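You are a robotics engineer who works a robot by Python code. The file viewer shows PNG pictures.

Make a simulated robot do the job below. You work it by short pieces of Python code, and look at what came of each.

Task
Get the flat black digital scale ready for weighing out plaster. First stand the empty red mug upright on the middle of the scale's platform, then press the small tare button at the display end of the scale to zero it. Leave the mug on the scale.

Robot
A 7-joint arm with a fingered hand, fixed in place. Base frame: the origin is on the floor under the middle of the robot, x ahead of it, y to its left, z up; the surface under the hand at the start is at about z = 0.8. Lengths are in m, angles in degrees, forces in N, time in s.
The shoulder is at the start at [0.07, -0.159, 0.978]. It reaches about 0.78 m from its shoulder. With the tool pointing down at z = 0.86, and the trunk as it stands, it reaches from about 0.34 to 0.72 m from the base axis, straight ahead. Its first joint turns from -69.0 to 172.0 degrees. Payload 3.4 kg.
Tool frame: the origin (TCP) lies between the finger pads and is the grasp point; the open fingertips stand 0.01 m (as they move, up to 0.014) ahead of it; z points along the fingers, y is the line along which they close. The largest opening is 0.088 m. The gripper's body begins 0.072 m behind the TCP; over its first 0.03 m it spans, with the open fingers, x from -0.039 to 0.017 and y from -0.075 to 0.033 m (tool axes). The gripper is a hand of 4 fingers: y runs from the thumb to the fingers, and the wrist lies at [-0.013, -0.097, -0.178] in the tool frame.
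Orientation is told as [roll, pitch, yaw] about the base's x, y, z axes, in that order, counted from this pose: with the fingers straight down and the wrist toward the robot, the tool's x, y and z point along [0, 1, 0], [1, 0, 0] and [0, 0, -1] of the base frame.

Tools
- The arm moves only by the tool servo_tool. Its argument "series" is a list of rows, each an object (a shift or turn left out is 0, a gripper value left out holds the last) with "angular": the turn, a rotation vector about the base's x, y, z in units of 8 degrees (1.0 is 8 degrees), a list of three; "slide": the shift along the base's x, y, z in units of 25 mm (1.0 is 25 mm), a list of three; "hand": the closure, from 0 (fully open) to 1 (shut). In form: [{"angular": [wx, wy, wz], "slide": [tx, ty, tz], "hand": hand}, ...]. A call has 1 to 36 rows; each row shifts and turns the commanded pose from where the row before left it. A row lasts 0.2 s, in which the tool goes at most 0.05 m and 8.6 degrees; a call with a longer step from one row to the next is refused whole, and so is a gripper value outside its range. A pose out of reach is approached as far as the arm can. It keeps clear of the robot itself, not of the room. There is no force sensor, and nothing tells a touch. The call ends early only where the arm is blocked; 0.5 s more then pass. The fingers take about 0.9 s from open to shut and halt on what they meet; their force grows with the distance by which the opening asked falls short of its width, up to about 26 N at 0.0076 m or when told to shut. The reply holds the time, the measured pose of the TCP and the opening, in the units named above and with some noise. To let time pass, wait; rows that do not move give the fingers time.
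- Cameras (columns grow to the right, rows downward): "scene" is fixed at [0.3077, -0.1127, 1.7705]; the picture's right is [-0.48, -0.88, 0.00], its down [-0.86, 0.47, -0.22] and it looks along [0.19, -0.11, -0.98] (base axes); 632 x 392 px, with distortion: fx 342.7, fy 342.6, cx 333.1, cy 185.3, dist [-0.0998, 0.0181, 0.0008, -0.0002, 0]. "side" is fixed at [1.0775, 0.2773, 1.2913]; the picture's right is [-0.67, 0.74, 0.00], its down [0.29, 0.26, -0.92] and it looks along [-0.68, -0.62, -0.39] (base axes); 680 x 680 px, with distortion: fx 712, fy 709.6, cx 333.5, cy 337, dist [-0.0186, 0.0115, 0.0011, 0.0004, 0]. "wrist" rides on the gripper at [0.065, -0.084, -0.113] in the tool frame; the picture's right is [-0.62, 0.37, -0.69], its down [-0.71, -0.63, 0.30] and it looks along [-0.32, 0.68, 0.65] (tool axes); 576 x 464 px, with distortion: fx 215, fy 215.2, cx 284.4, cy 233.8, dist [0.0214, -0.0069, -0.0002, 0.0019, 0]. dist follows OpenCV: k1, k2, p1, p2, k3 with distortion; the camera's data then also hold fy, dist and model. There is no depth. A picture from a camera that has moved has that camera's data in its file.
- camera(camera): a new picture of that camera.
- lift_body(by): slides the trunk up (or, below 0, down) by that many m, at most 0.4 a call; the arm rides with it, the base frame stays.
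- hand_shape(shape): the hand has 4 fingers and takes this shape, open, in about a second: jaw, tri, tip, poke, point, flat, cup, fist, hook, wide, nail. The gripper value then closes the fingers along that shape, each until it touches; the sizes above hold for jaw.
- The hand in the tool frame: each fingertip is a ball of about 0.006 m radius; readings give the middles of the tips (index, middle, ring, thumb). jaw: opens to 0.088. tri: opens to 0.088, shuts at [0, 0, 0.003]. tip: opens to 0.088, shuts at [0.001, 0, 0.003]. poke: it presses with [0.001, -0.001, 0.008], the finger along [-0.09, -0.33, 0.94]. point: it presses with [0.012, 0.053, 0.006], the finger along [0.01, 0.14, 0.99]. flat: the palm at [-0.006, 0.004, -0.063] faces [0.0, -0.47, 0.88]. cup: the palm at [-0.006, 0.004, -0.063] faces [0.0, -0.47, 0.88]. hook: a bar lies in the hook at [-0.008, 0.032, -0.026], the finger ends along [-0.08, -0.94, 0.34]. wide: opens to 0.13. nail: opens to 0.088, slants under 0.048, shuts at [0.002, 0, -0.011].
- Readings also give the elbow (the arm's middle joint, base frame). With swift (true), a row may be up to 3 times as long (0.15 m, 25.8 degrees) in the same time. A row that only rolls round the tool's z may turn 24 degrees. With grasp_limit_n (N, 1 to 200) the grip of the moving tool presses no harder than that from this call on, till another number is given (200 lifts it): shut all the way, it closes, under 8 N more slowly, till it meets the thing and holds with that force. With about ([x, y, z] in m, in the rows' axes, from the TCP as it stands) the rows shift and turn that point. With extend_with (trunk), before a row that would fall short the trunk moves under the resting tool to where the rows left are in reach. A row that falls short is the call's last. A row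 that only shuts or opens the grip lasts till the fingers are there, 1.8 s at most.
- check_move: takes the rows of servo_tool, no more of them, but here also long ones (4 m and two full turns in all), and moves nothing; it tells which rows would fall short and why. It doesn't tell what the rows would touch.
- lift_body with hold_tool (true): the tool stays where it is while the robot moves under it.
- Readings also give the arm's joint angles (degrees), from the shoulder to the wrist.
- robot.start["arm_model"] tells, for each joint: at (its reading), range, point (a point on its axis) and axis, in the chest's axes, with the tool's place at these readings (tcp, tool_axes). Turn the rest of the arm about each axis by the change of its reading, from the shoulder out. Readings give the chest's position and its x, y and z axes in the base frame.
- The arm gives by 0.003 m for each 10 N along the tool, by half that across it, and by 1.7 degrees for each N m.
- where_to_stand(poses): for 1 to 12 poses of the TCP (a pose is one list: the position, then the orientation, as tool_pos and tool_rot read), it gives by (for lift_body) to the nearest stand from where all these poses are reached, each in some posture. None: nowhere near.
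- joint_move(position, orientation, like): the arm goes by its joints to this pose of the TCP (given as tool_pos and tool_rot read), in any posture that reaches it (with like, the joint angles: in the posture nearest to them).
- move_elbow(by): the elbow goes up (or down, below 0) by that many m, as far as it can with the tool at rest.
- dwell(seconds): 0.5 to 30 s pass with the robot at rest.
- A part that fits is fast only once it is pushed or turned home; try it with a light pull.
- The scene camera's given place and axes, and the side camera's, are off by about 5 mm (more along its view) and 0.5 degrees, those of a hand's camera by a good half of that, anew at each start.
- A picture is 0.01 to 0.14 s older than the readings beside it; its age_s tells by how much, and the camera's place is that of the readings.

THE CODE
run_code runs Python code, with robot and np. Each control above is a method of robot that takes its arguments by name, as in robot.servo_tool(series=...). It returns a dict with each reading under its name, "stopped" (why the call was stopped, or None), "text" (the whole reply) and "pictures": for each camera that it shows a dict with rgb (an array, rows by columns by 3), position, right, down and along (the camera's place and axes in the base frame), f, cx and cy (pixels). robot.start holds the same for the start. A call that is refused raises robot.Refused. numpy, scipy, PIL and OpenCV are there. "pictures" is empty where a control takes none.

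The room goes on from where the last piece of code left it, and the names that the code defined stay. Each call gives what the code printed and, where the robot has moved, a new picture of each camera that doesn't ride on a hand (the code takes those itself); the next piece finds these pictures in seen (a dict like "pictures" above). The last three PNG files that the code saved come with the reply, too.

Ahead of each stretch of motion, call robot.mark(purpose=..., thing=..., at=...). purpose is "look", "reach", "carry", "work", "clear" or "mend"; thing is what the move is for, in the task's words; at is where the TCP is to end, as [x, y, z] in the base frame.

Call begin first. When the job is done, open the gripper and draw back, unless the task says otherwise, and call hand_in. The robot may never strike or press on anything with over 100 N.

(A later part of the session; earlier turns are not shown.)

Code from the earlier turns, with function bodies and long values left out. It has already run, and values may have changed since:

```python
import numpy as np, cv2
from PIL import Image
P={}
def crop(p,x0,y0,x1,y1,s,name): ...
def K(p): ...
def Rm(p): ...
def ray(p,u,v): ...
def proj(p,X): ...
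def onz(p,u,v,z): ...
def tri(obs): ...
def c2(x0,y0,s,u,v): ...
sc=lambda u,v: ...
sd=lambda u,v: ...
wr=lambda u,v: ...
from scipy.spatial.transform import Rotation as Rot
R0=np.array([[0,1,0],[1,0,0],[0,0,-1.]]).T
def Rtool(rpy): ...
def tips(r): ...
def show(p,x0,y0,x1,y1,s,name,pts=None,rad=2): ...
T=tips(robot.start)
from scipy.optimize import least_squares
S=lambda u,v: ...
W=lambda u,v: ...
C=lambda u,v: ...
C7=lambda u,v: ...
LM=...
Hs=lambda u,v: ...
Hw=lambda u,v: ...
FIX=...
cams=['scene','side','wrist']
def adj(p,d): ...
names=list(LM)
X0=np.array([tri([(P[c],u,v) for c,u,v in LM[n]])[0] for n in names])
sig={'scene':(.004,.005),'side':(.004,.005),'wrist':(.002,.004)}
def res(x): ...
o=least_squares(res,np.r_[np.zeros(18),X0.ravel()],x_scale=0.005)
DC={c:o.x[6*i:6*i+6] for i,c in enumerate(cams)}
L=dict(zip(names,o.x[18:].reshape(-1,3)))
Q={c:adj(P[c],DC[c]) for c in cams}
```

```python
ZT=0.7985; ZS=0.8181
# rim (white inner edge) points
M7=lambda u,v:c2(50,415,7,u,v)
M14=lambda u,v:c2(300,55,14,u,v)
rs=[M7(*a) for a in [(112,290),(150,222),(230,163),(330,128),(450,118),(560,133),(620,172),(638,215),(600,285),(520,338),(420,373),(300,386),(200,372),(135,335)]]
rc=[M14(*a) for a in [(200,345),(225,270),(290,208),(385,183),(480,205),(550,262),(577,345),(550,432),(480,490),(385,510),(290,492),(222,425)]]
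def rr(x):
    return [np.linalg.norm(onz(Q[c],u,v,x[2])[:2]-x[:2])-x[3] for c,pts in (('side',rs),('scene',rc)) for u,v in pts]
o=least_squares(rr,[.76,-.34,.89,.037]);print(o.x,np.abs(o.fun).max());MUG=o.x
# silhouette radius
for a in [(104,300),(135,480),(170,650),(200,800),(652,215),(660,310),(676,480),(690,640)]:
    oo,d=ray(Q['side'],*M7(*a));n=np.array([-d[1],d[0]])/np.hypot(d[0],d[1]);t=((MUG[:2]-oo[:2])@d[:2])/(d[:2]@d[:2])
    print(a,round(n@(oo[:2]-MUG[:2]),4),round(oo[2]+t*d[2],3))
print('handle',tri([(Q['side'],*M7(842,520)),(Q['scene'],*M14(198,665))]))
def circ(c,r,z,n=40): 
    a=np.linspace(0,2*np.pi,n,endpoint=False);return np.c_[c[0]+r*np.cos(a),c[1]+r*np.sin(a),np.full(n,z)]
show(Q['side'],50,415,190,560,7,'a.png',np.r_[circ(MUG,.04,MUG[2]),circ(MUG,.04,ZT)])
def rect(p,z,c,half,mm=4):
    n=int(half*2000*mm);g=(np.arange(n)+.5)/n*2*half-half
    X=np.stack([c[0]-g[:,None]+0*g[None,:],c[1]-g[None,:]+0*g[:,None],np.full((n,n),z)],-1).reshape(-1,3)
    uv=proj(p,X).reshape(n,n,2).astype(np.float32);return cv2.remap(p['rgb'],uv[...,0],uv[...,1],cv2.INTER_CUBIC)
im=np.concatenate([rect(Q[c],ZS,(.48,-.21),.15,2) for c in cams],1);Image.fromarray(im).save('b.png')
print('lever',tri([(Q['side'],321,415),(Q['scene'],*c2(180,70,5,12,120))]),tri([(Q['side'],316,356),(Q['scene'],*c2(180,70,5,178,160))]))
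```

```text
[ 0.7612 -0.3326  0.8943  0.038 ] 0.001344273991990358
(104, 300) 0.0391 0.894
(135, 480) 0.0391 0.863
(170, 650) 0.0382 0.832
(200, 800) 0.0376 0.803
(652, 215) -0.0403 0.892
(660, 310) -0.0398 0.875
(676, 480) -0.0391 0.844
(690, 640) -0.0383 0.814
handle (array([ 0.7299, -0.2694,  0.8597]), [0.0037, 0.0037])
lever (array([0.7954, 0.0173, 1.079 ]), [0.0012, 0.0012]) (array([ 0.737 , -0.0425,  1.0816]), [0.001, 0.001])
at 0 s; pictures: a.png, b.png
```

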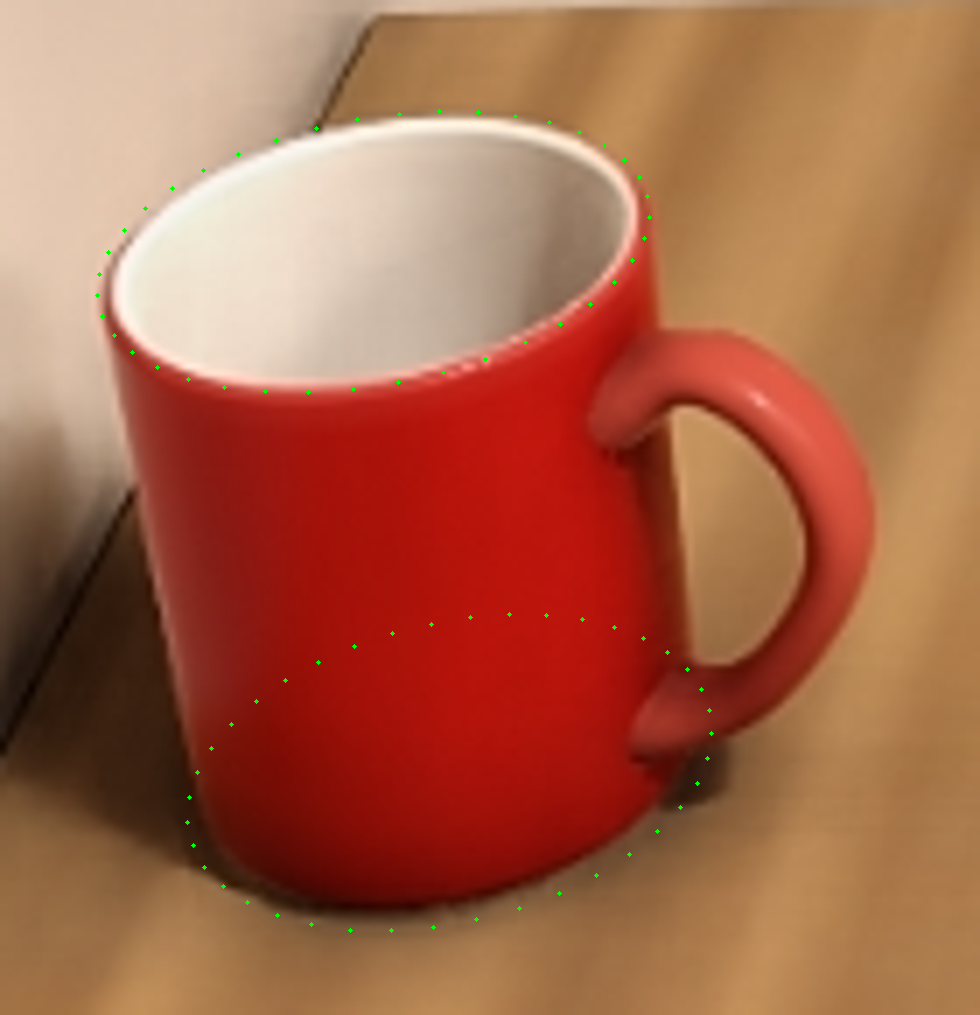

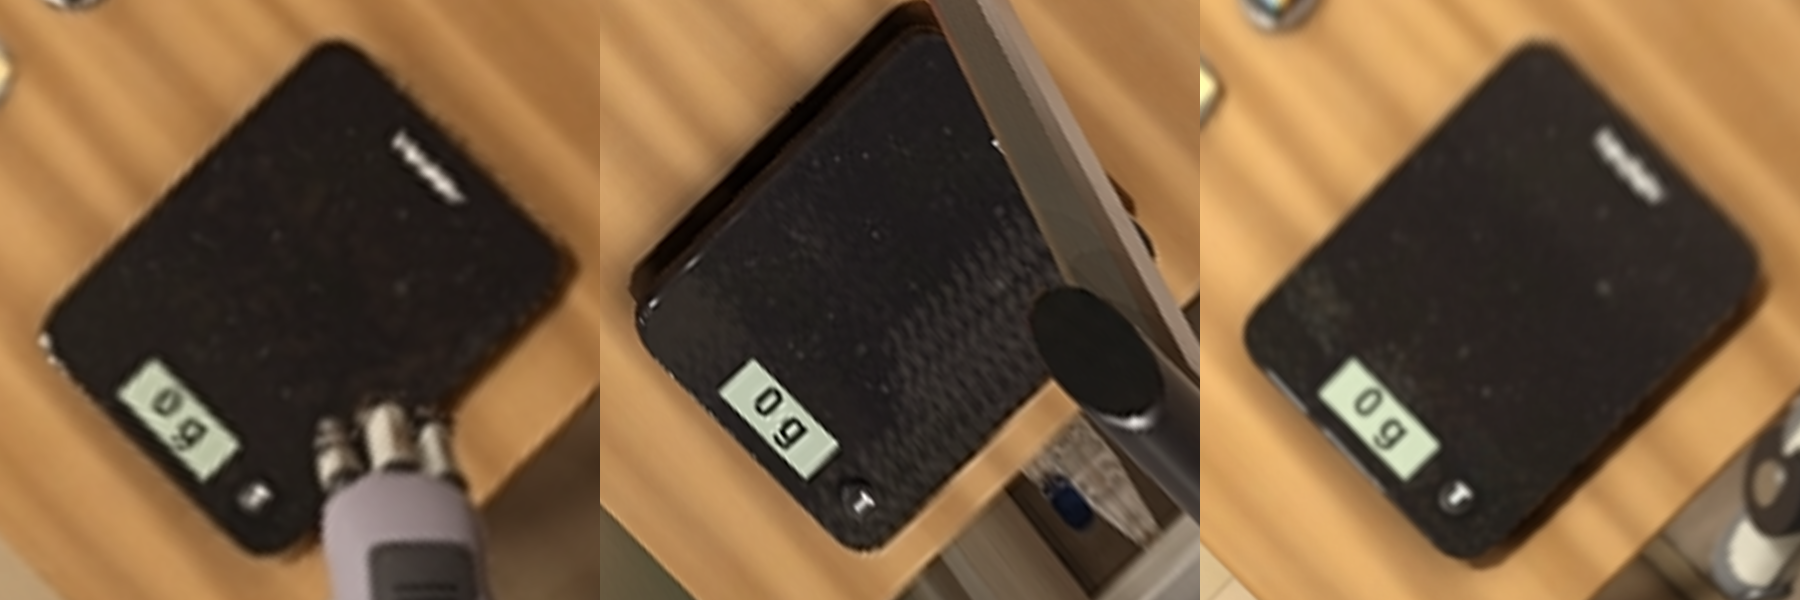

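```python
AM=robot.start['arm_model'];CH=np.array(robot.start['chest position']);CA=np.array(robot.start['chest axes']).T
q0=np.array(AM['at']);RG=np.array(AM['range'])
def fk(q,dz=0):
    Rr=np.eye(3);t=np.zeros(3);pts=[]
    for i in range(7):
        p=np.array(AM['point'][i]);a=np.array(AM['axis'][i]);a=a/np.linalg.norm(a)
        pts.append(Rr@p+t)
        Ri=Rot.from_rotvec(a*np.radians(q[i]-q0[i])).as_matrix()
        t=t+Rr@(p-Ri@p);Rr=Rr@Ri
    B=lambda x:CH+CA@x+[0,0,dz]
    return B(Rr@np.array(AM['tcp'])+t),CA@Rr@np.array(AM['tool_axes']).T,np.array([B(p) for p in pts])
def ik(p,R,qi,dz=0,w=0.0003):
    def f(q):
        a,b,_=fk(q,dz);return np.r_[a-p,0.2*Rot.from_matrix(b@R.T).as_rotvec(),w*np.radians(q-qi)]
    o=least_squares(f,np.clip(qi,RG[:,0]+.1,RG[:,1]-.1),bounds=(RG[:,0],RG[:,1]));return o.x,np.linalg.norm(o.fun[:6])
def ikpath(p0,r0,p1,r1,qi,n=8,dz=0):
    Ra,Rb=Rtool(r0),Rtool(r1);rv=Rot.from_matrix(Rb@Ra.T).as_rotvec();q=qi;em=0
    for s in np.linspace(0,1,n+1)[1:]:
        q,e=ik(np.array(p0)*(1-s)+np.array(p1)*s,Rot.from_rotvec(rv*s).as_matrix()@Ra,q,dz);em=max(e,em)
    return q,e,em
ps=robot.start['tool_pos']
for rpy in [(-50,0,26),(-45,-5,26),(-40,-10,20),(-35,-12,20),(-30,-15,15),(-45,-10,24),(-20,-20,10)]:
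    g=np.array([.761,-.3326,.866])
    q,e,em=ikpath(ps,[0,0,0],g,rpy,q0)
    pts=fk(q)[2]
    q2,e2,em2=ikpath(g,rpy,[.487,-.217,.886],rpy,q)
    print(rpy,q.round(),round(e,4),round(em,4),'elbow',pts[3].round(2),'wd',np.linalg.norm(pts[5]-pts[1]).round(3),'|',q2.round(),round(e2,4))
    print('   ',robot.where_to_stand(poses=[list(g)+list(rpy),[.487,-.217,.886]+list(rpy)])['text'])
# handle direction from the three cameras
hd=lambda ang:np.array([[MUG[0]+(.039+.031*np.cos(t))*np.cos(np.radians(ang)),MUG[1]+(.039+.031*np.cos(t))*np.sin(np.radians(ang)),.8475+.031*np.sin(t)] for t in np.linspace(-1.5,1.5,15)])
show(Q['side'],50,415,190,560,5,'a.png',hd(122));show(Q['scene'],300,55,360,120,12,'b.png',hd(122));show(Q['wrist'],280,170,345,230,12,'c.png',np.r_[hd(122),circ(MUG,.04,MUG[2])])
```

```text
(-50, 0, 26) [ 114.   20.   19.   48.   90.   20. -172.] 0.0102 0.0102 elbow [ 0.33 -0.24  1.06] wd 0.546 | [ 160.   33.   18.  134.   49.   56. -121.] 0.0
    by: None
(-45, -5, 26) [ 114.   24.   25.   48.   90.   18. -172.] 0.0093 0.0093 elbow [ 0.32 -0.26  1.06] wd 0.545 | [ 158.   46.   22.  135.   46.   58. -124.] 0.0
    by: None
(-40, -10, 20) [ 110.   26.   34.   44.   90.   23. -172.] 0.0025 0.0025 elbow [ 0.32 -0.27  1.05] wd 0.551 | [ 152.   54.   29.  136.   44.   66. -121.] 0.0
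    by: None
(-35, -12, 20) [ 110.   29.   38.   46.   90.   21. -172.] 0.0075 0.0075 elbow [ 0.32 -0.28  1.04] wd 0.549 | [ 151.   61.   32.  136.   44.   64. -125.] 0.0
    by: None
(-30, -15, 15) [ 107.   30.   46.   43.   90.   24. -172.] 0.0033 0.0033 elbow [ 0.32 -0.28  1.03] wd 0.553 | [ 143.   67.   41.  136.   43.   68. -123.] 0.0
    by: None
(-45, -10, 24) [ 105.   32.   53.   48.   68.   27. -172.] 0.0 0.0 elbow [ 0.31 -0.29  1.03] wd 0.547 | [ 129.   67.   54.  137.   36.   77. -137.] 0.0
    by: None
(-20, -20, 10) [ 104.   35.   57.   43.   90.   24. -172.] 0.0024 0.0024 elbow [ 0.31 -0.3   1.02] wd 0.553 | [ 128.   76.   58.  136.   41.   68. -122.] 0.0
    by: None
at 0 s; pictures: scene, side, a.png, b.png, c.png
```

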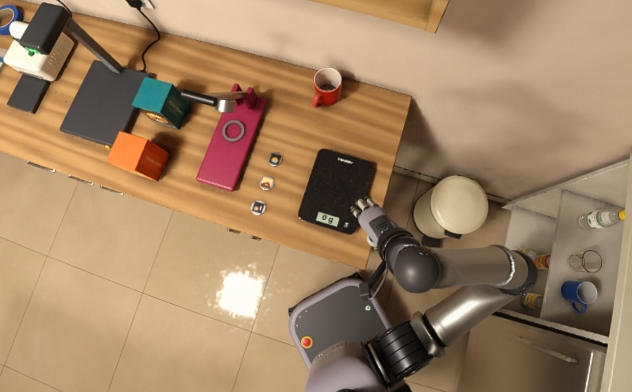

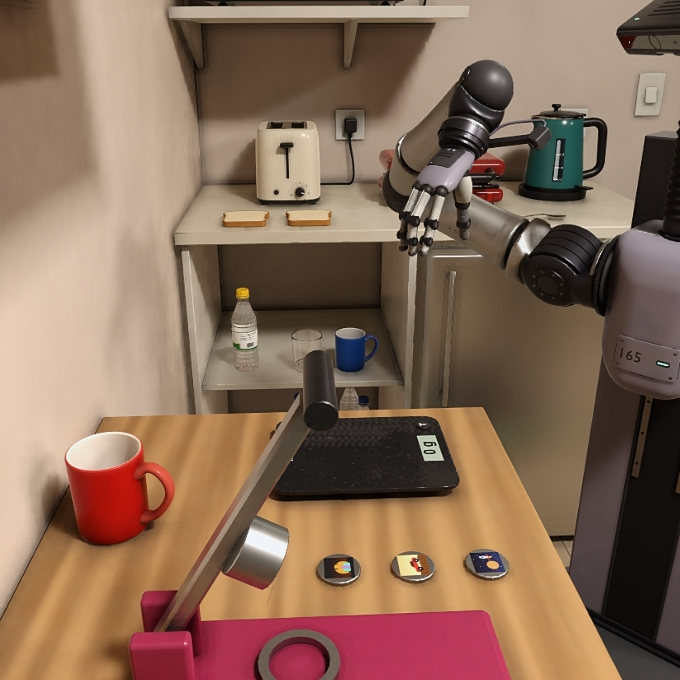

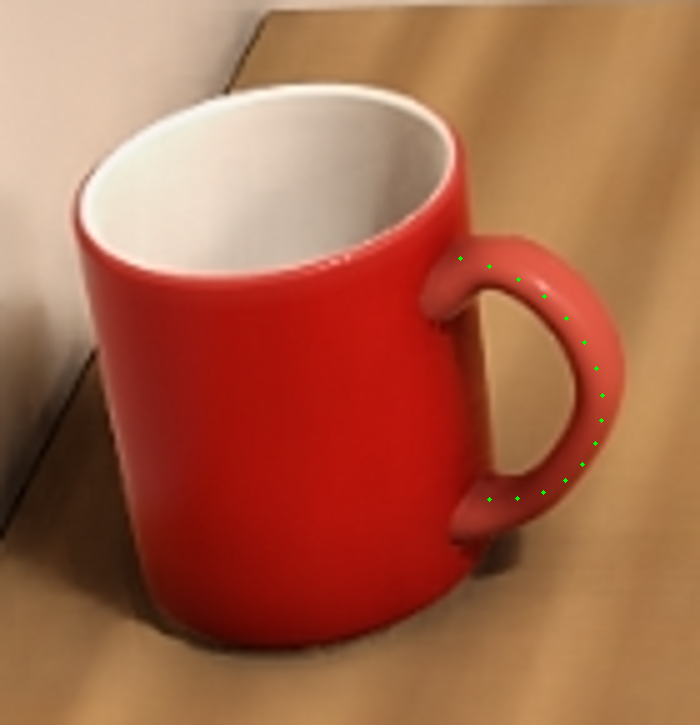

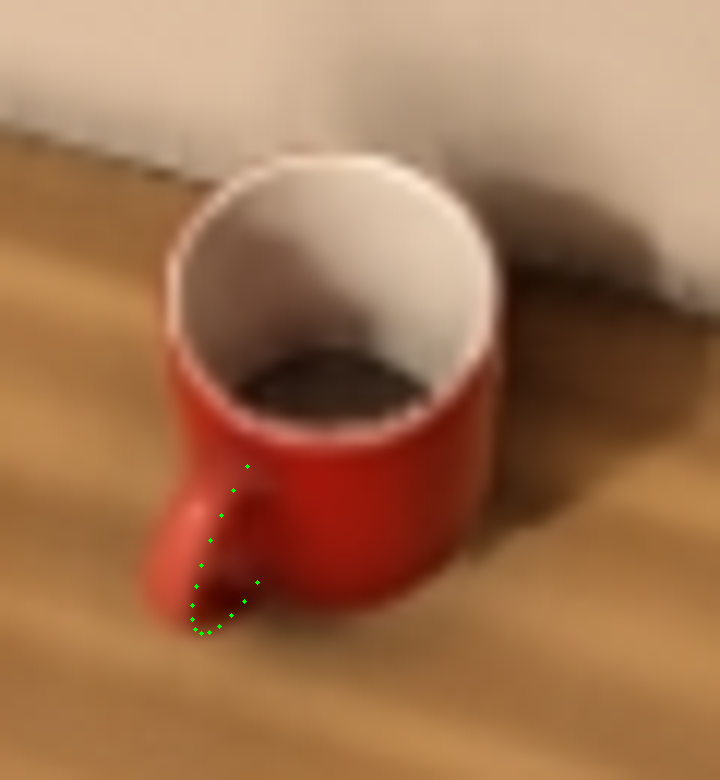

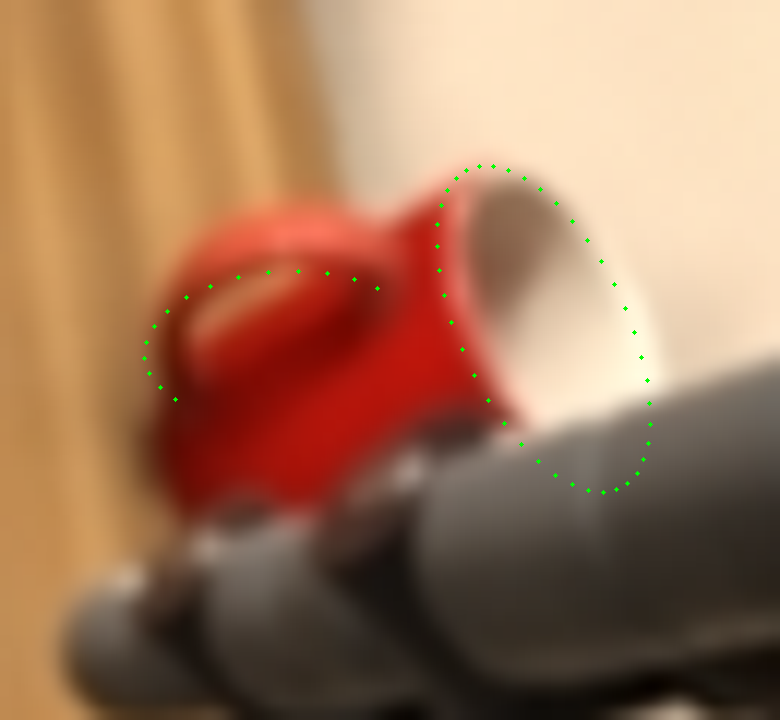

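```python
def row(p0,r0,p1,r1,n=1):
    rv=np.degrees(Rot.from_matrix(Rtool(r1)@Rtool(r0).T).as_rotvec())
    return [{'slide':list((np.array(p1)-p0)/.025/n),'angular':list(rv/8/n)}]*n
g=[.761,-.3326,.866]
rs_=robot.start['tool_rot']
for rpy in [(-45,-10,24),(-40,-15,20),(-30,-20,15),(-20,-25,10),(0,-30,0),(0,-40,0),(-20,-35,15),(60,0,-60),(70,-10,-50),(30,-30,-20),(85,0,10)]:
    a=robot.where_to_stand(poses=[g+list(rpy)])['text']
    b=robot.check_move(series=row(ps,rs_,g,rpy))
    print(rpy,a,'|',b['text'].replace('\n',' '))
```

```text
(-45, -10, 24) by: None | every row is in reach fingertips at the last pose, as now bent (base frame): [[0.804, -0.311, 0.871], [0.808, -0.321, 0.88], [0.809, -0.329, 0.892], [0.716, -0.353, 0.858]]
(-40, -15, 20) by: 0.0 | every row is in reach fingertips at the last pose, as now bent (base frame): [[0.805, -0.314, 0.875], [0.808, -0.325, 0.884], [0.808, -0.334, 0.895], [0.715, -0.35, 0.854]]
(-30, -20, 15) by: None | every row is in reach fingertips at the last pose, as now bent (base frame): [[0.805, -0.317, 0.88], [0.807, -0.33, 0.886], [0.807, -0.341, 0.895], [0.715, -0.345, 0.849]]
(-20, -25, 10) by: None | every row is in reach fingertips at the last pose, as now bent (base frame): [[0.805, -0.321, 0.885], [0.806, -0.334, 0.889], [0.805, -0.347, 0.896], [0.716, -0.341, 0.845]]
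(0, -30, 0) by: None | every row is in reach fingertips at the last pose, as now bent (base frame): [[0.804, -0.328, 0.89], [0.805, -0.342, 0.89], [0.803, -0.356, 0.892], [0.717, -0.333, 0.841]]
(0, -40, 0) by: 0.0 | every row is in reach fingertips at the last pose, as now bent (base frame): [[0.799, -0.328, 0.897], [0.8, -0.342, 0.897], [0.798, -0.356, 0.899], [0.722, -0.333, 0.834]]
(-20, -35, 15) by: 0.0 | every row is in reach fingertips at the last pose, as now bent (base frame): [[0.8, -0.318, 0.892], [0.802, -0.331, 0.896], [0.801, -0.344, 0.902], [0.721, -0.344, 0.838]]
(60, 0, -60) by: 0.0 | every row is in reach fingertips at the last pose, as now bent (base frame): [[0.788, -0.373, 0.871], [0.783, -0.377, 0.858], [0.775, -0.382, 0.847], [0.736, -0.289, 0.867]]
(70, -10, -50) by: -0.1 | every row is in reach fingertips at the last pose, as now bent (base frame): [[0.793, -0.367, 0.88], [0.793, -0.372, 0.867], [0.788, -0.379, 0.855], [0.729, -0.295, 0.858]]
(30, -30, -20) by: None | every row is in reach fingertips at the last pose, as now bent (base frame): [[0.801, -0.342, 0.892], [0.802, -0.355, 0.886], [0.799, -0.368, 0.882], [0.72, -0.318, 0.841]]
(85, 0, 10) by: None | would fall short: row 1 (row 1: joint 3, 7 at its end (1 is at the shoulder); short by 0.175 m and 31.0 degrees; no clear posture reaches the last pose from here; with extend_with the robot looks for a place from which the rows are in reach) fingertips at the last pose, as now bent (base frame): [[0.808, -0.322, 0.872], [0.809, -0.322, 0.858], [0.81, -0.326, 0.844], [0.711, -0.341, 0.867]]
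at 0 s; pictures: scene, side
```

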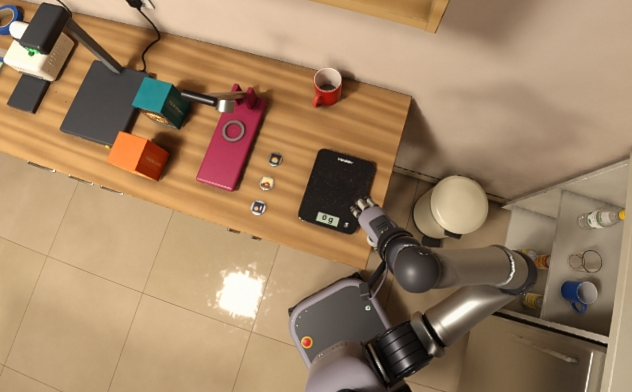

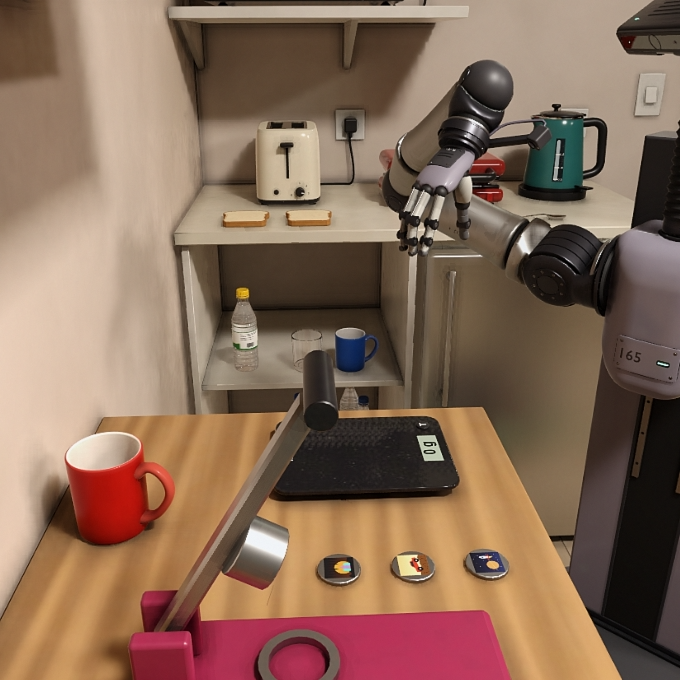

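```python
def rpy_of(R): return Rot.from_matrix(R@R0.T).as_euler('xyz',degrees=True)
def rows_from(poses,hands=None):
    out=[]
    for i in range(1,len(poses)):
        (pa,Ra),(pb,Rb)=poses[i-1],poses[i]
        r={'slide':[float(v) for v in (pb-pa)/.025],'angular':[float(v) for v in np.degrees(Rot.from_matrix(Rb@Ra.T).as_rotvec())/8]}
        if hands is not None: r['hand']=float(hands[i-1])
        out.append(r)
    return out
for rpy in [(-50,0,23),(-48,-4,23),(-45,-6,22),(-45,-8,22),(-42,-8,20)]:
    Rg=Rtool(rpy);G=np.array([.761,-.3326,.860]);PL=np.array([.487,-.217,.880]);z=Rg[:,2]
    way=[(np.array(ps),Rtool(rs_)),(G-.09*z,Rg),(G,Rg),(G+[-.01,.005,.05],Rg),(PL+[0,0,.03],Rg),(PL,Rg),(PL-.09*z,Rg),(np.array([.381,-.189,.92]),Rtool([0,0,0])),(np.array([.381,-.189,.825]),Rtool([0,0,0]))]
    b=robot.check_move(series=rows_from(way))
    # margin: 12 mm farther out
    b2=robot.check_move(series=rows_from(way[:2]+[(G+[.012,-.003,0],Rg)]))
    print(rpy,b['text'][:200].split('fingertips')[0],'|',b2['text'][:200].split('fingertips')[0])
print(b.keys())
```

```text
(-50, 0, 23) would fall short: row 2, 3, 8 (row 2: joint 7 at its end (1 is at the shoulder); short by 0.051 m and 0.0 degrees; the last pose is in reach with the trunk moved by -0.05 m; with extend_with the robot | would fall short: row 2 (row 2: joint 7 at its end (1 is at the shoulder); short by 0.071 m and 0.0 degrees; another posture of the arm reaches the last pose; with extend_with the robot looks for a pl
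(-48, -4, 23) would fall short: row 2, 3, 8 (row 2: joint 7 at its end (1 is at the shoulder); short by 0.009 m and 0.0 degrees; the last pose is in reach with the trunk moved by -0.05 m; with extend_with the robot | would fall short: row 2 (row 2: joint 7 at its end (1 is at the shoulder); short by 0.035 m and 0.0 degrees; another posture of the arm reaches the last pose; with extend_with the robot looks for a pl
(-45, -6, 22) would fall short: row 3, 8 (row 3: joint 7 at its end (1 is at the shoulder); short by 0.051 m and 1.0 degrees; the last pose is in reach with the trunk moved by -0.05 m; with extend_with the robot lo | would fall short: row 2 (row 2: joint 7 at its end (1 is at the shoulder); short by 0.038 m and 0.0 degrees; another posture of the arm reaches the last pose; with extend_with the robot looks for a pl
(-45, -8, 22) would fall short: row 8 (row 8: joint 4 at its end (1 is at the shoulder); short by 0.048 m and 0.0 degrees; the last pose is in reach with the trunk moved by -0.05 m; with extend_with the robot looks | would fall short: row 2 (row 2: joint 7 at its end (1 is at the shoulder); short by 0.017 m and 0.0 degrees; another posture of the arm reaches the last pose; with extend_with the robot looks for a pl
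(-42, -8, 20) would fall short: row 2, 3, 8 (row 2: joint 7 at its end (1 is at the shoulder); short by 0.007 m and 0.0 degrees; the last pose is in reach with the trunk moved by -0.05 m; with extend_with the robot | would fall short: row 2 (row 2: joint 7 at its end (1 is at the shoulder); short by 0.035 m and 0.0 degrees; another posture of the arm reaches the last pose; with extend_with the robot looks for a pl
dict_keys(['stopped', 'text', 'would fall short', 'fingertips at the last pose, as now bent (base frame)', 'pictures'])
at 0 s; pictures: scene, side
```

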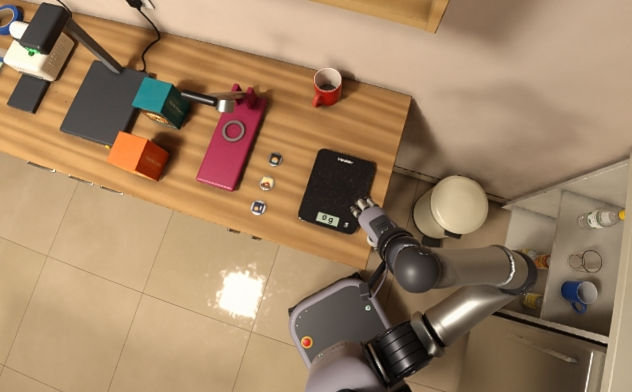

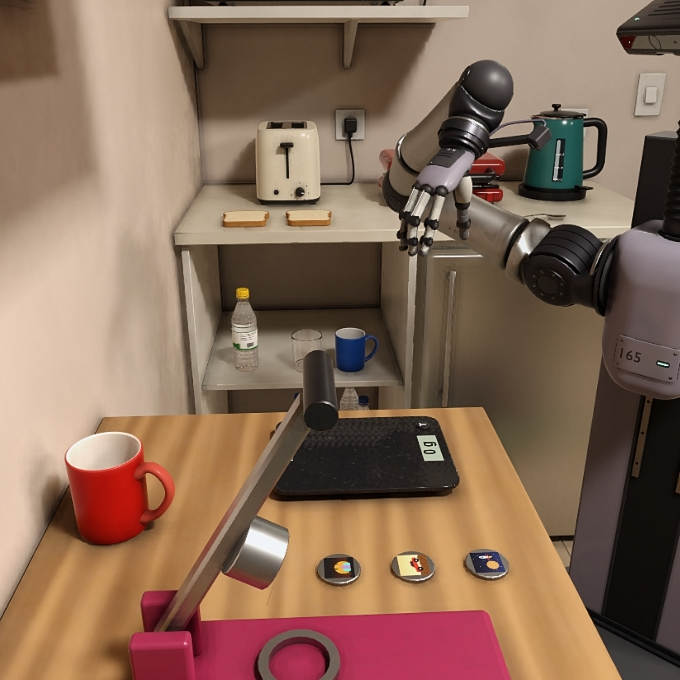

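```python
import itertools,time
def wristd(G,rpy,dz=0):
    w=G+Rtool(rpy)@np.array([-.013,-.097,-.178]);return np.linalg.norm(w-[.07,-.159,.978+dz])
def route(rpy,G,PL,dz=0):
    Rg=Rtool(rpy);z=Rg[:,2]
    return [(np.array(ps),Rtool(rs_)),(G-.08*z,Rg),(G,Rg),(G+[-.02,.01,.04],Rg),(PL+[0,0,.025],Rg),(PL,Rg),(PL-.08*z,Rg)]
t0=time.time()
for roll,pitch,yaw in itertools.product([-50,-42,-35,-28],[-8,-12,-16,-20],[10,18,26]):
    rpy=(roll,pitch,yaw);wd=wristd(G,rpy)
    if wd>0.562: continue
    way=route(rpy,G,PL)
    a=robot.check_move(series=rows_from(way))['would fall short']
    b=robot.check_move(series=rows_from(way[:2]+[(G+[.01,-.003,0],Rtool(rpy))]))['would fall short']
    print(rpy,round(wd,3),a,b)
print(time.time()-t0)
```

```text
Traceback (most recent call last):
  File "code10", line 13, in <module>
    a=robot.check_move(series=rows_from(way))['would fall short']
      ~~~~~~~~~~~~~~~~~~~~~~~~~~~~~~~~~~~~~~~^^^^^^^^^^^^^^^^^^^^
KeyError: 'would fall short'
at 0 s; pictures: scene, side
```

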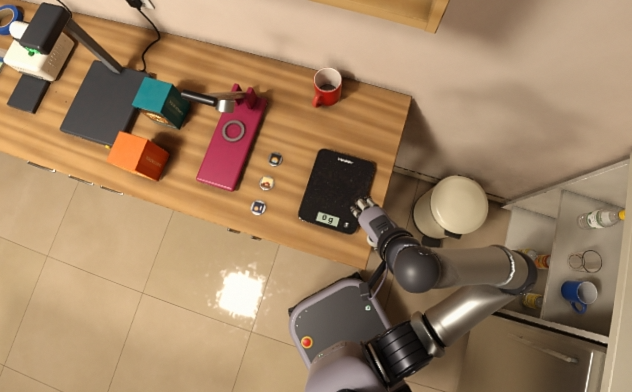

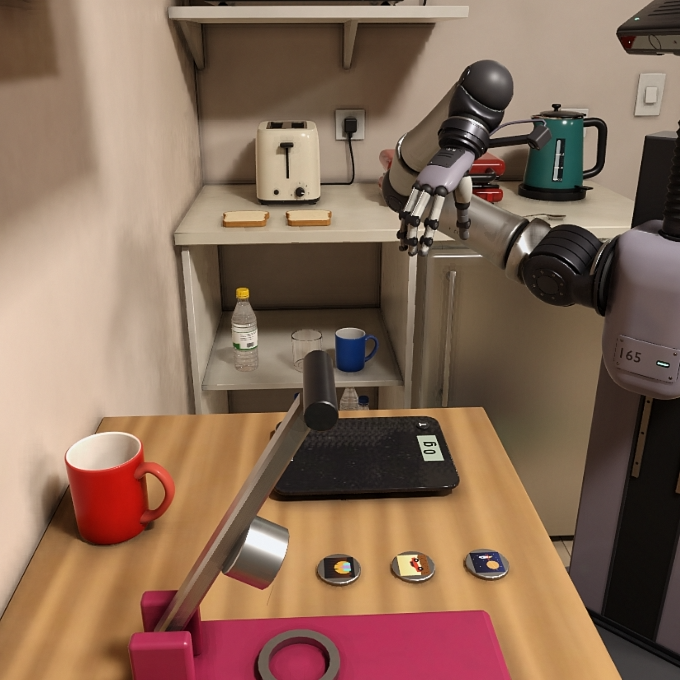

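```python
def chk(way): return str(robot.check_move(series=rows_from(way)).get('would fall short','ok'))[:95]
t0=time.time()
for roll,pitch,yaw in itertools.product([-56,-50,-42,-35,-28],[-4,-8,-12,-16,-20],[10,18,26]):
    rpy=(roll,pitch,yaw);wd=wristd(G,rpy)
    if wd>0.558: continue
    way=route(rpy,G,PL)
    print(rpy,round(wd,3),chk(way),'||',chk(way[:2]+[(G+[.01,-.003,0],Rtool(rpy))]))
print(time.time()-t0)
```

```text
(-56, -4, 18) 0.553 ok || ok
(-56, -4, 26) 0.544 ok || ok
(-56, -8, 18) 0.547 ok || ok
(-56, -8, 26) 0.539 ok || ok
(-56, -12, 10) 0.554 ok || ok
(-56, -12, 18) 0.542 ok || ok
(-56, -12, 26) 0.534 row 6 (row 6: joint 4 at its end (1 is at the shoulder); short by 0.021 m and 0.0 degrees; the  || ok
(-56, -16, 10) 0.549 ok || ok
(-56, -16, 18) 0.537 ok || ok
(-56, -16, 26) 0.53 row 6 (row 6: joint 4 at its end (1 is at the shoulder); short by 0.049 m and 0.0 degrees; the  || ok
(-56, -20, 10) 0.545 ok || ok
(-56, -20, 18) 0.533 ok || ok
(-56, -20, 26) 0.526 row 6 (row 6: joint 4 at its end (1 is at the shoulder); short by 0.061 m and 0.0 degrees; the  || ok
(-50, -4, 18) 0.558 ok || row 2 (row 2: joint 7 at its end (1 is at the shoulder); short by 0.009 m and 0.0 degrees; anot
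(-50, -4, 26) 0.55 ok || row 2 (row 2: joint 7 at its end (1 is at the shoulder); short by 0.021 m and 0.0 degrees; anot
(-50, -8, 18) 0.551 ok || ok
(-50, -8, 26) 0.544 ok || ok
(-50, -12, 10) 0.554 ok || ok
(-50, -12, 18) 0.544 ok || ok
(-50, -12, 26) 0.538 row 6 (row 6: joint 4 at its end (1 is at the shoulder); short by 0.01 m and 0.0 degrees; the l || ok
(-50, -16, 10) 0.548 ok || ok
(-50, -16, 18) 0.539 ok || ok
(-50, -16, 26) 0.533 row 6 (row 6: joint 4 at its end (1 is at the shoulder); short by 0.048 m and 0.0 degrees; the  || ok
(-50, -20, 10) 0.543 ok || ok
(-50, -20, 18) 0.534 ok || ok
(-50, -20, 26) 0.529 row 6 (row 6: joint 4 at its end (1 is at the shoulder); short by 0.064 m and 0.0 degrees; the  || ok
(-42, -8, 18) 0.557 ok || row 2 (row 2: joint 7 at its end (1 is at the shoulder); short by 0.024 m and 0.0 degrees; anot
(-42, -8, 26) 0.554 row 2, 3 (row 2: joint 7 at its end (1 is at the shoulder); short by 0.049 m and 0.0 degrees; a || row 2 (row 2: joint 7 at its end (1 is at the shoulder); short by 0.063 m and 0.0 degrees; anot
(-42, -12, 10) 0.557 ok || ok
(-42, -12, 18) 0.55 ok || ok
(-42, -12, 26) 0.547 ok || row 2 (row 2: joint 7 at its end (1 is at the shoulder); short by 0.019 m and 0.0 degrees; anot
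(-42, -16, 10) 0.549 ok || ok
(-42, -16, 18) 0.543 ok || ok
(-42, -16, 26) 0.541 row 6 (row 6: joint 4 at its end (1 is at the shoulder); short by 0.029 m and 0.0 degrees; the  || ok
(-42, -20, 10) 0.543 ok || ok
(-42, -20, 18) 0.537 row 6 (row 6: joint 4 at its end (1 is at the shoulder); short by 0.02 m and 0.0 degrees; the l || ok
(-42, -20, 26) 0.536 row 6 (row 6: joint 4 at its end (1 is at the shoulder); short by 0.055 m and 0.0 degrees; the  || ok
(-35, -12, 18) 0.557 row 2 (row 2: joint 7 at its end (1 is at the shoulder); short by 0.018 m and 0.0 degrees; anot || row 2 (row 2: joint 7 at its end (1 is at the shoulder); short by 0.04 m and 0.0 degrees; anoth
(-35, -12, 26) 0.557 row 1, 2, 3 (row 1: joint 7 at its end (1 is at the shoulder); short by 0.022 m and 2.0 degrees || row 1, 2 (row 1: joint 7 at its end (1 is at the shoulder); short by 0.022 m and 2.0 degrees; a
(-35, -16, 10) 0.552 ok || ok
(-35, -16, 18) 0.549 ok || row 2 (row 2: joint 7 at its end (1 is at the shoulder); short by 0.005 m and 0.0 degrees; anot
(-35, -16, 26) 0.55 row 2, 3 (row 2: joint 7 at its end (1 is at the shoulder); short by 0.045 m and 0.0 degrees; a || row 2 (row 2: joint 7 at its end (1 is at the shoulder); short by 0.059 m and 0.0 degrees; anot
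(-35, -20, 10) 0.545 ok || ok
(-35, -20, 18) 0.542 ok || ok
(-35, -20, 26) 0.544 row 6 (row 6: joint 4 at its end (1 is at the shoulder); short by 0.036 m and 0.0 degrees; the  || row 2 (row 2: joint 7 at its end (1 is at the shoulder); short by 0.022 m and 0.0 degrees; anot
(-28, -16, 10) 0.557 ok || row 2 (row 2: joint 7 at its end (1 is at the shoulder); short by 0.006 m and 0.0 degrees; anot
(-28, -16, 18) 0.557 row 2 (row 2: joint 7 at its end (1 is at the shoulder); short by 0.059 m and 0.0 degrees; anot || row 2 (row 2: joint 7 at its end (1 is at the shoulder); short by 0.072 m and 0.0 degrees; anot
(-28, -20, 10) 0.549 ok || ok
(-28, -20, 18) 0.55 row 2 (row 2: joint 7 at its end (1 is at the shoulder); short by 0.004 m and 0.0 degrees; anot || row 2 (row 2: joint 7 at its end (1 is at the shoulder); short by 0.026 m and 0.0 degrees; anot
(-28, -20, 26) 0.555 row 1, 2, 3 (row 1: joint 7 at its end (1 is at the shoulder); short by 0.031 m and 3.0 degrees || row 1, 2 (row 1: joint 7 at its end (1 is at the shoulder); short by 0.031 m and 3.0 degrees; a
23.83333945274353
at 0 s; pictures: scene, side
```

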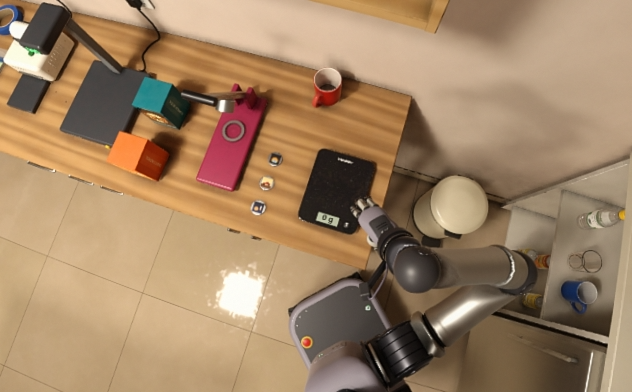

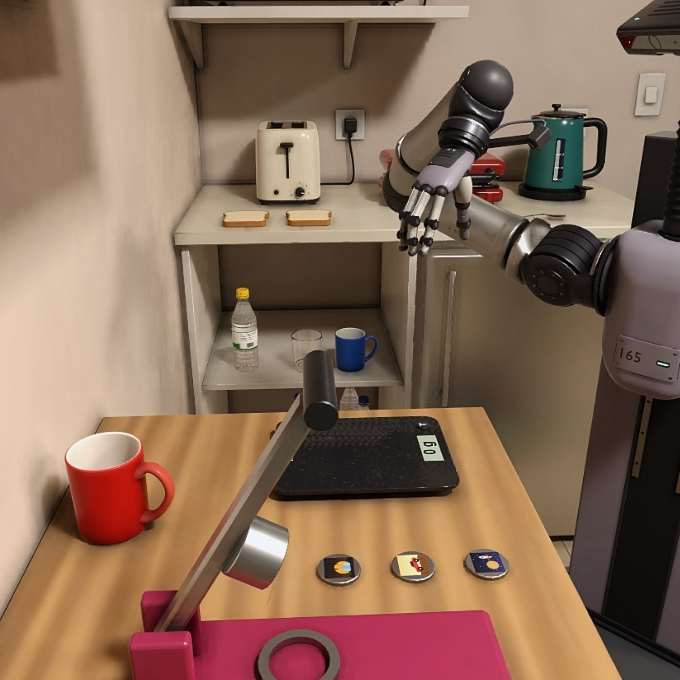

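```python
def pose(r): return np.array(r['tool_pos'],float),Rtool(r['tool_rot'])
def ease(n):
    # smooth start and end with a flat middle
    t=(np.arange(n)+.5)/n;v=np.minimum(1,np.minimum(t,1-t)/.28);v=np.sin(v*np.pi/2);s=np.r_[0,np.cumsum(v)];return s/s[-1]
def bez(ctrl,Ra,Rb,n,rot_span=(0,1)):
    ctrl=[np.array(c,float) for c in ctrl];u=np.linspace(0,1,400)
    from math import comb
    k=len(ctrl)-1;Pp=sum(comb(k,i)*(u**i*(1-u)**(k-i))[:,None]*c for i,c in enumerate(ctrl))
    Ls=np.r_[0,np.cumsum(np.linalg.norm(np.diff(Pp,axis=0),axis=1))];Ls/=Ls[-1]
    rv=Rot.from_matrix(Rb@Ra.T).as_rotvec();out=[]
    for s in ease(n):
        p=np.array([np.interp(s,Ls,Pp[:,j]) for j in range(3)]);a=np.clip((s-rot_span[0])/(rot_span[1]-rot_span[0]),0,1)
        out.append((p,Rot.from_rotvec(rv*a).as_matrix()@Ra))
    return out
def stat(rows): return max(np.linalg.norm(r['slide'])*.025 for r in rows),max(np.linalg.norm(r['angular'])*8 for r in rows)
RPY=(-52,-7,19);Rg=Rtool(RPY);zt=Rg[:,2]
uh=np.array([np.cos(np.radians(109)),np.sin(np.radians(109)),0])
G=np.array([MUG[0],MUG[1],.862])+.002*uh
PRE=G-.075*zt+[0,0,.008]
p0,Ra=pose(robot.start)
way=bez([p0,(p0+PRE)/2+[.03,0,.02],PRE-.04*zt,PRE],Ra,Rg,15,(0,.95))
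rows=rows_from(way,[0.08]*15);print(stat(rows),PRE)
c=robot.check_move(series=rows+rows_from([(PRE,Rg),(G,Rg)]));print(c['text'])
if 'would fall short' not in c:
    robot.mark(purpose='reach',thing='red mug',at=[float(v) for v in G])
    r=robot.hand_shape(shape='wide');print(r['text'])
    r=robot.servo_tool(series=rows);print(r['text'])
    w=robot.camera(camera='wrist')['pictures']['wrist'];show(w,0,0,576,464,2,'a.png',np.r_[circ(MUG,.04,MUG[2]),tips(r)])
```

```text
(np.float64(0.03620793588210279), np.float64(4.801437174808059)) [ 0.736  -0.2766  0.9158]
every row is in reach
fingertips at the last pose, as now bent (base frame): [[0.806, -0.314, 0.864], [0.808, -0.322, 0.875], [0.809, -0.329, 0.887], [0.713, -0.348, 0.857]]
t: 0.9
tool_pos: [0.339, -0.2033, 1.0593]
tool_rot: [0.2, 0.0, 0.0]
finger_gap: 0.1281
shape: wide
fingertips: [[0.0056, 0.0698, -0.0103], [-0.0091, 0.0686, -0.0104], [-0.0228, 0.071, -0.0126], [-0.0014, -0.0701, -0.0113]]
joint angles: [157.2, 74.3, 78.5, 124.4, 106.8, 99.9, -129.2]
elbow: [0.1144, -0.4213, 1.0712]
trunk travel left (down, up): [-0.6, 0.24]
chest position: [-0.0, -0.0016, 0.9779]
chest axes: [[1.0, 0.0, 0.0], [0.0, 1.0, 0.0015], [0.0, -0.0015, 1.0]]
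t: 5.0
tool_pos: [0.7362, -0.2773, 0.917]
tool_rot: [-52.1, -7.0, 19.0]
finger_gap: 0.1199
shape: wide
fingertips: [[0.0054, 0.0645, -0.0082], [-0.0089, 0.0656, -0.0075], [-0.0234, 0.0665, -0.0099], [-0.0009, -0.0653, -0.0078]]
joint angles: [111.2, 30.9, 58.0, 62.1, 50.7, 49.1, -159.4]
elbow: [0.3082, -0.2814, 1.0559]
joints allow a turn about the tool's z of: [80.0, -10.0]
trunk travel left (down, up): [-0.6, 0.24]
chest position: [0.0008, -0.0016, 0.9795]
chest axes: [[1.0, 0.0, -0.0011], [0.0, 1.0, 0.0012], [0.0011, -0.0012, 1.0]]
at 5 s; pictures: scene, side, a.png
```

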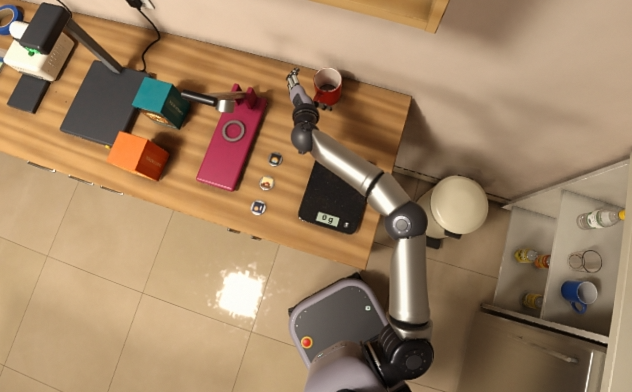

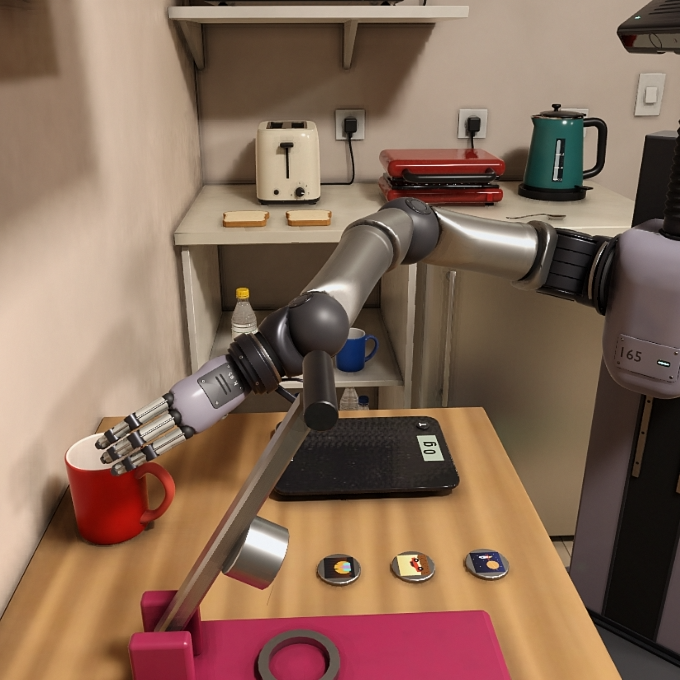

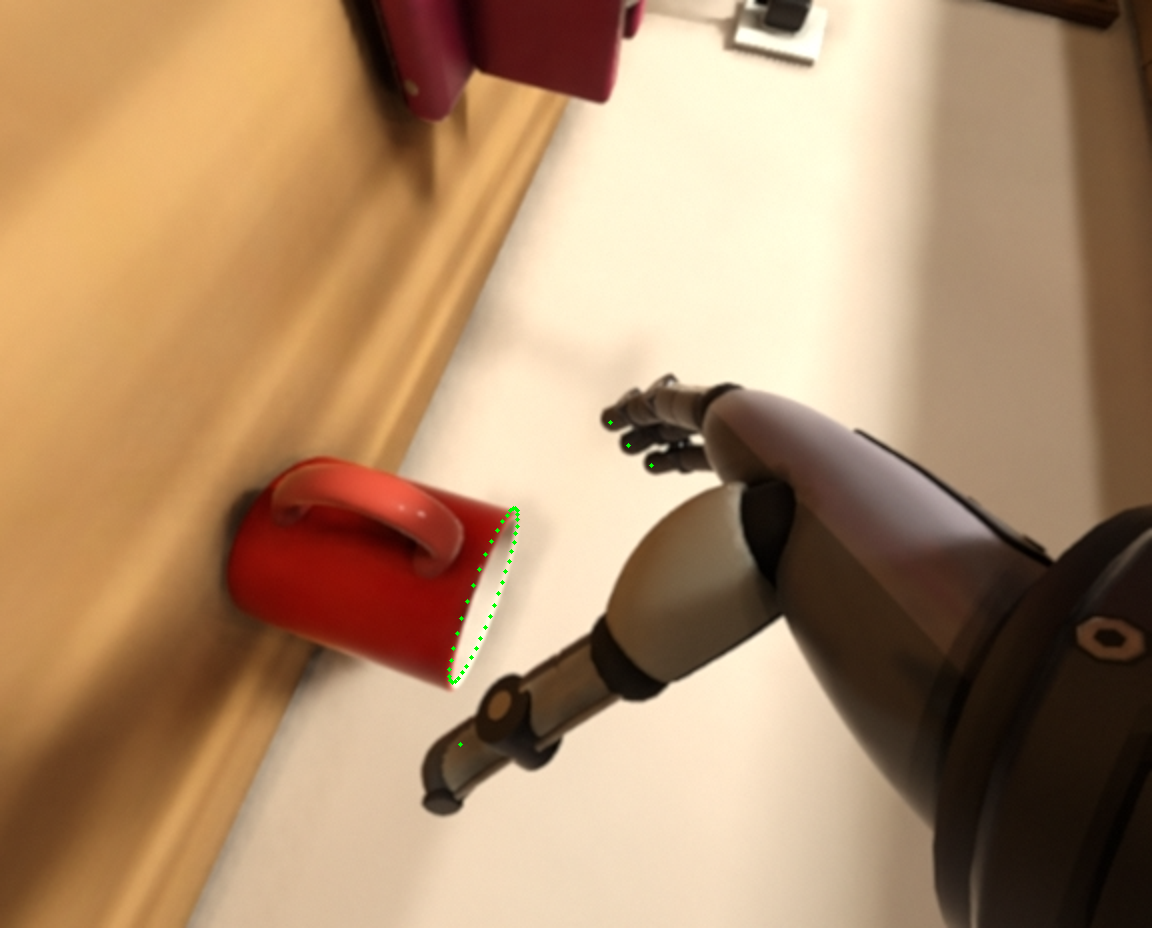

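```python
Rt0=Rtool(robot.start['tool_rot'])
DWt=np.r_[Rt0.T@DC['wrist'][:3],Rt0.T@DC['wrist'][3:]]
def pic(c,r=None,n=1):
    rr_=[robot.camera(camera=c)['pictures'][c] for i in range(n)];p=dict(rr_[-1]);p['rgb']=np.mean([a['rgb'].astype(float) for a in rr_],0).round().astype(np.uint8)
    if c=='wrist':
        Rt=Rtool(r['tool_rot']);return adj(p,np.r_[Rt@DWt[:3],Rt@DWt[3:]])
    return adj(p,DC[c])
w=pic('wrist',r,3);show(w,100,180,360,420,4,'a.png',np.r_[circ(MUG,.04,MUG[2]),circ(MUG,.037,ZT+.003),tips(r)])
s=pic('side',n=3);show(s,50,350,260,560,5,'b.png',np.r_[circ(MUG,.04,MUG[2]),tips(r)])
p0,Ra=pose(r)
way=bez([p0,G],Ra,Rg,7);rows=rows_from(way,np.linspace(.08,.16,7));print(robot.check_move(series=rows)['text'])
```

```text
every row is in reach
fingertips at the last pose, as now bent (base frame): [[0.817, -0.301, 0.871], [0.82, -0.31, 0.881], [0.82, -0.316, 0.894], [0.695, -0.346, 0.859]]
at 5 s; pictures: scene, side, a.png, b.png
```

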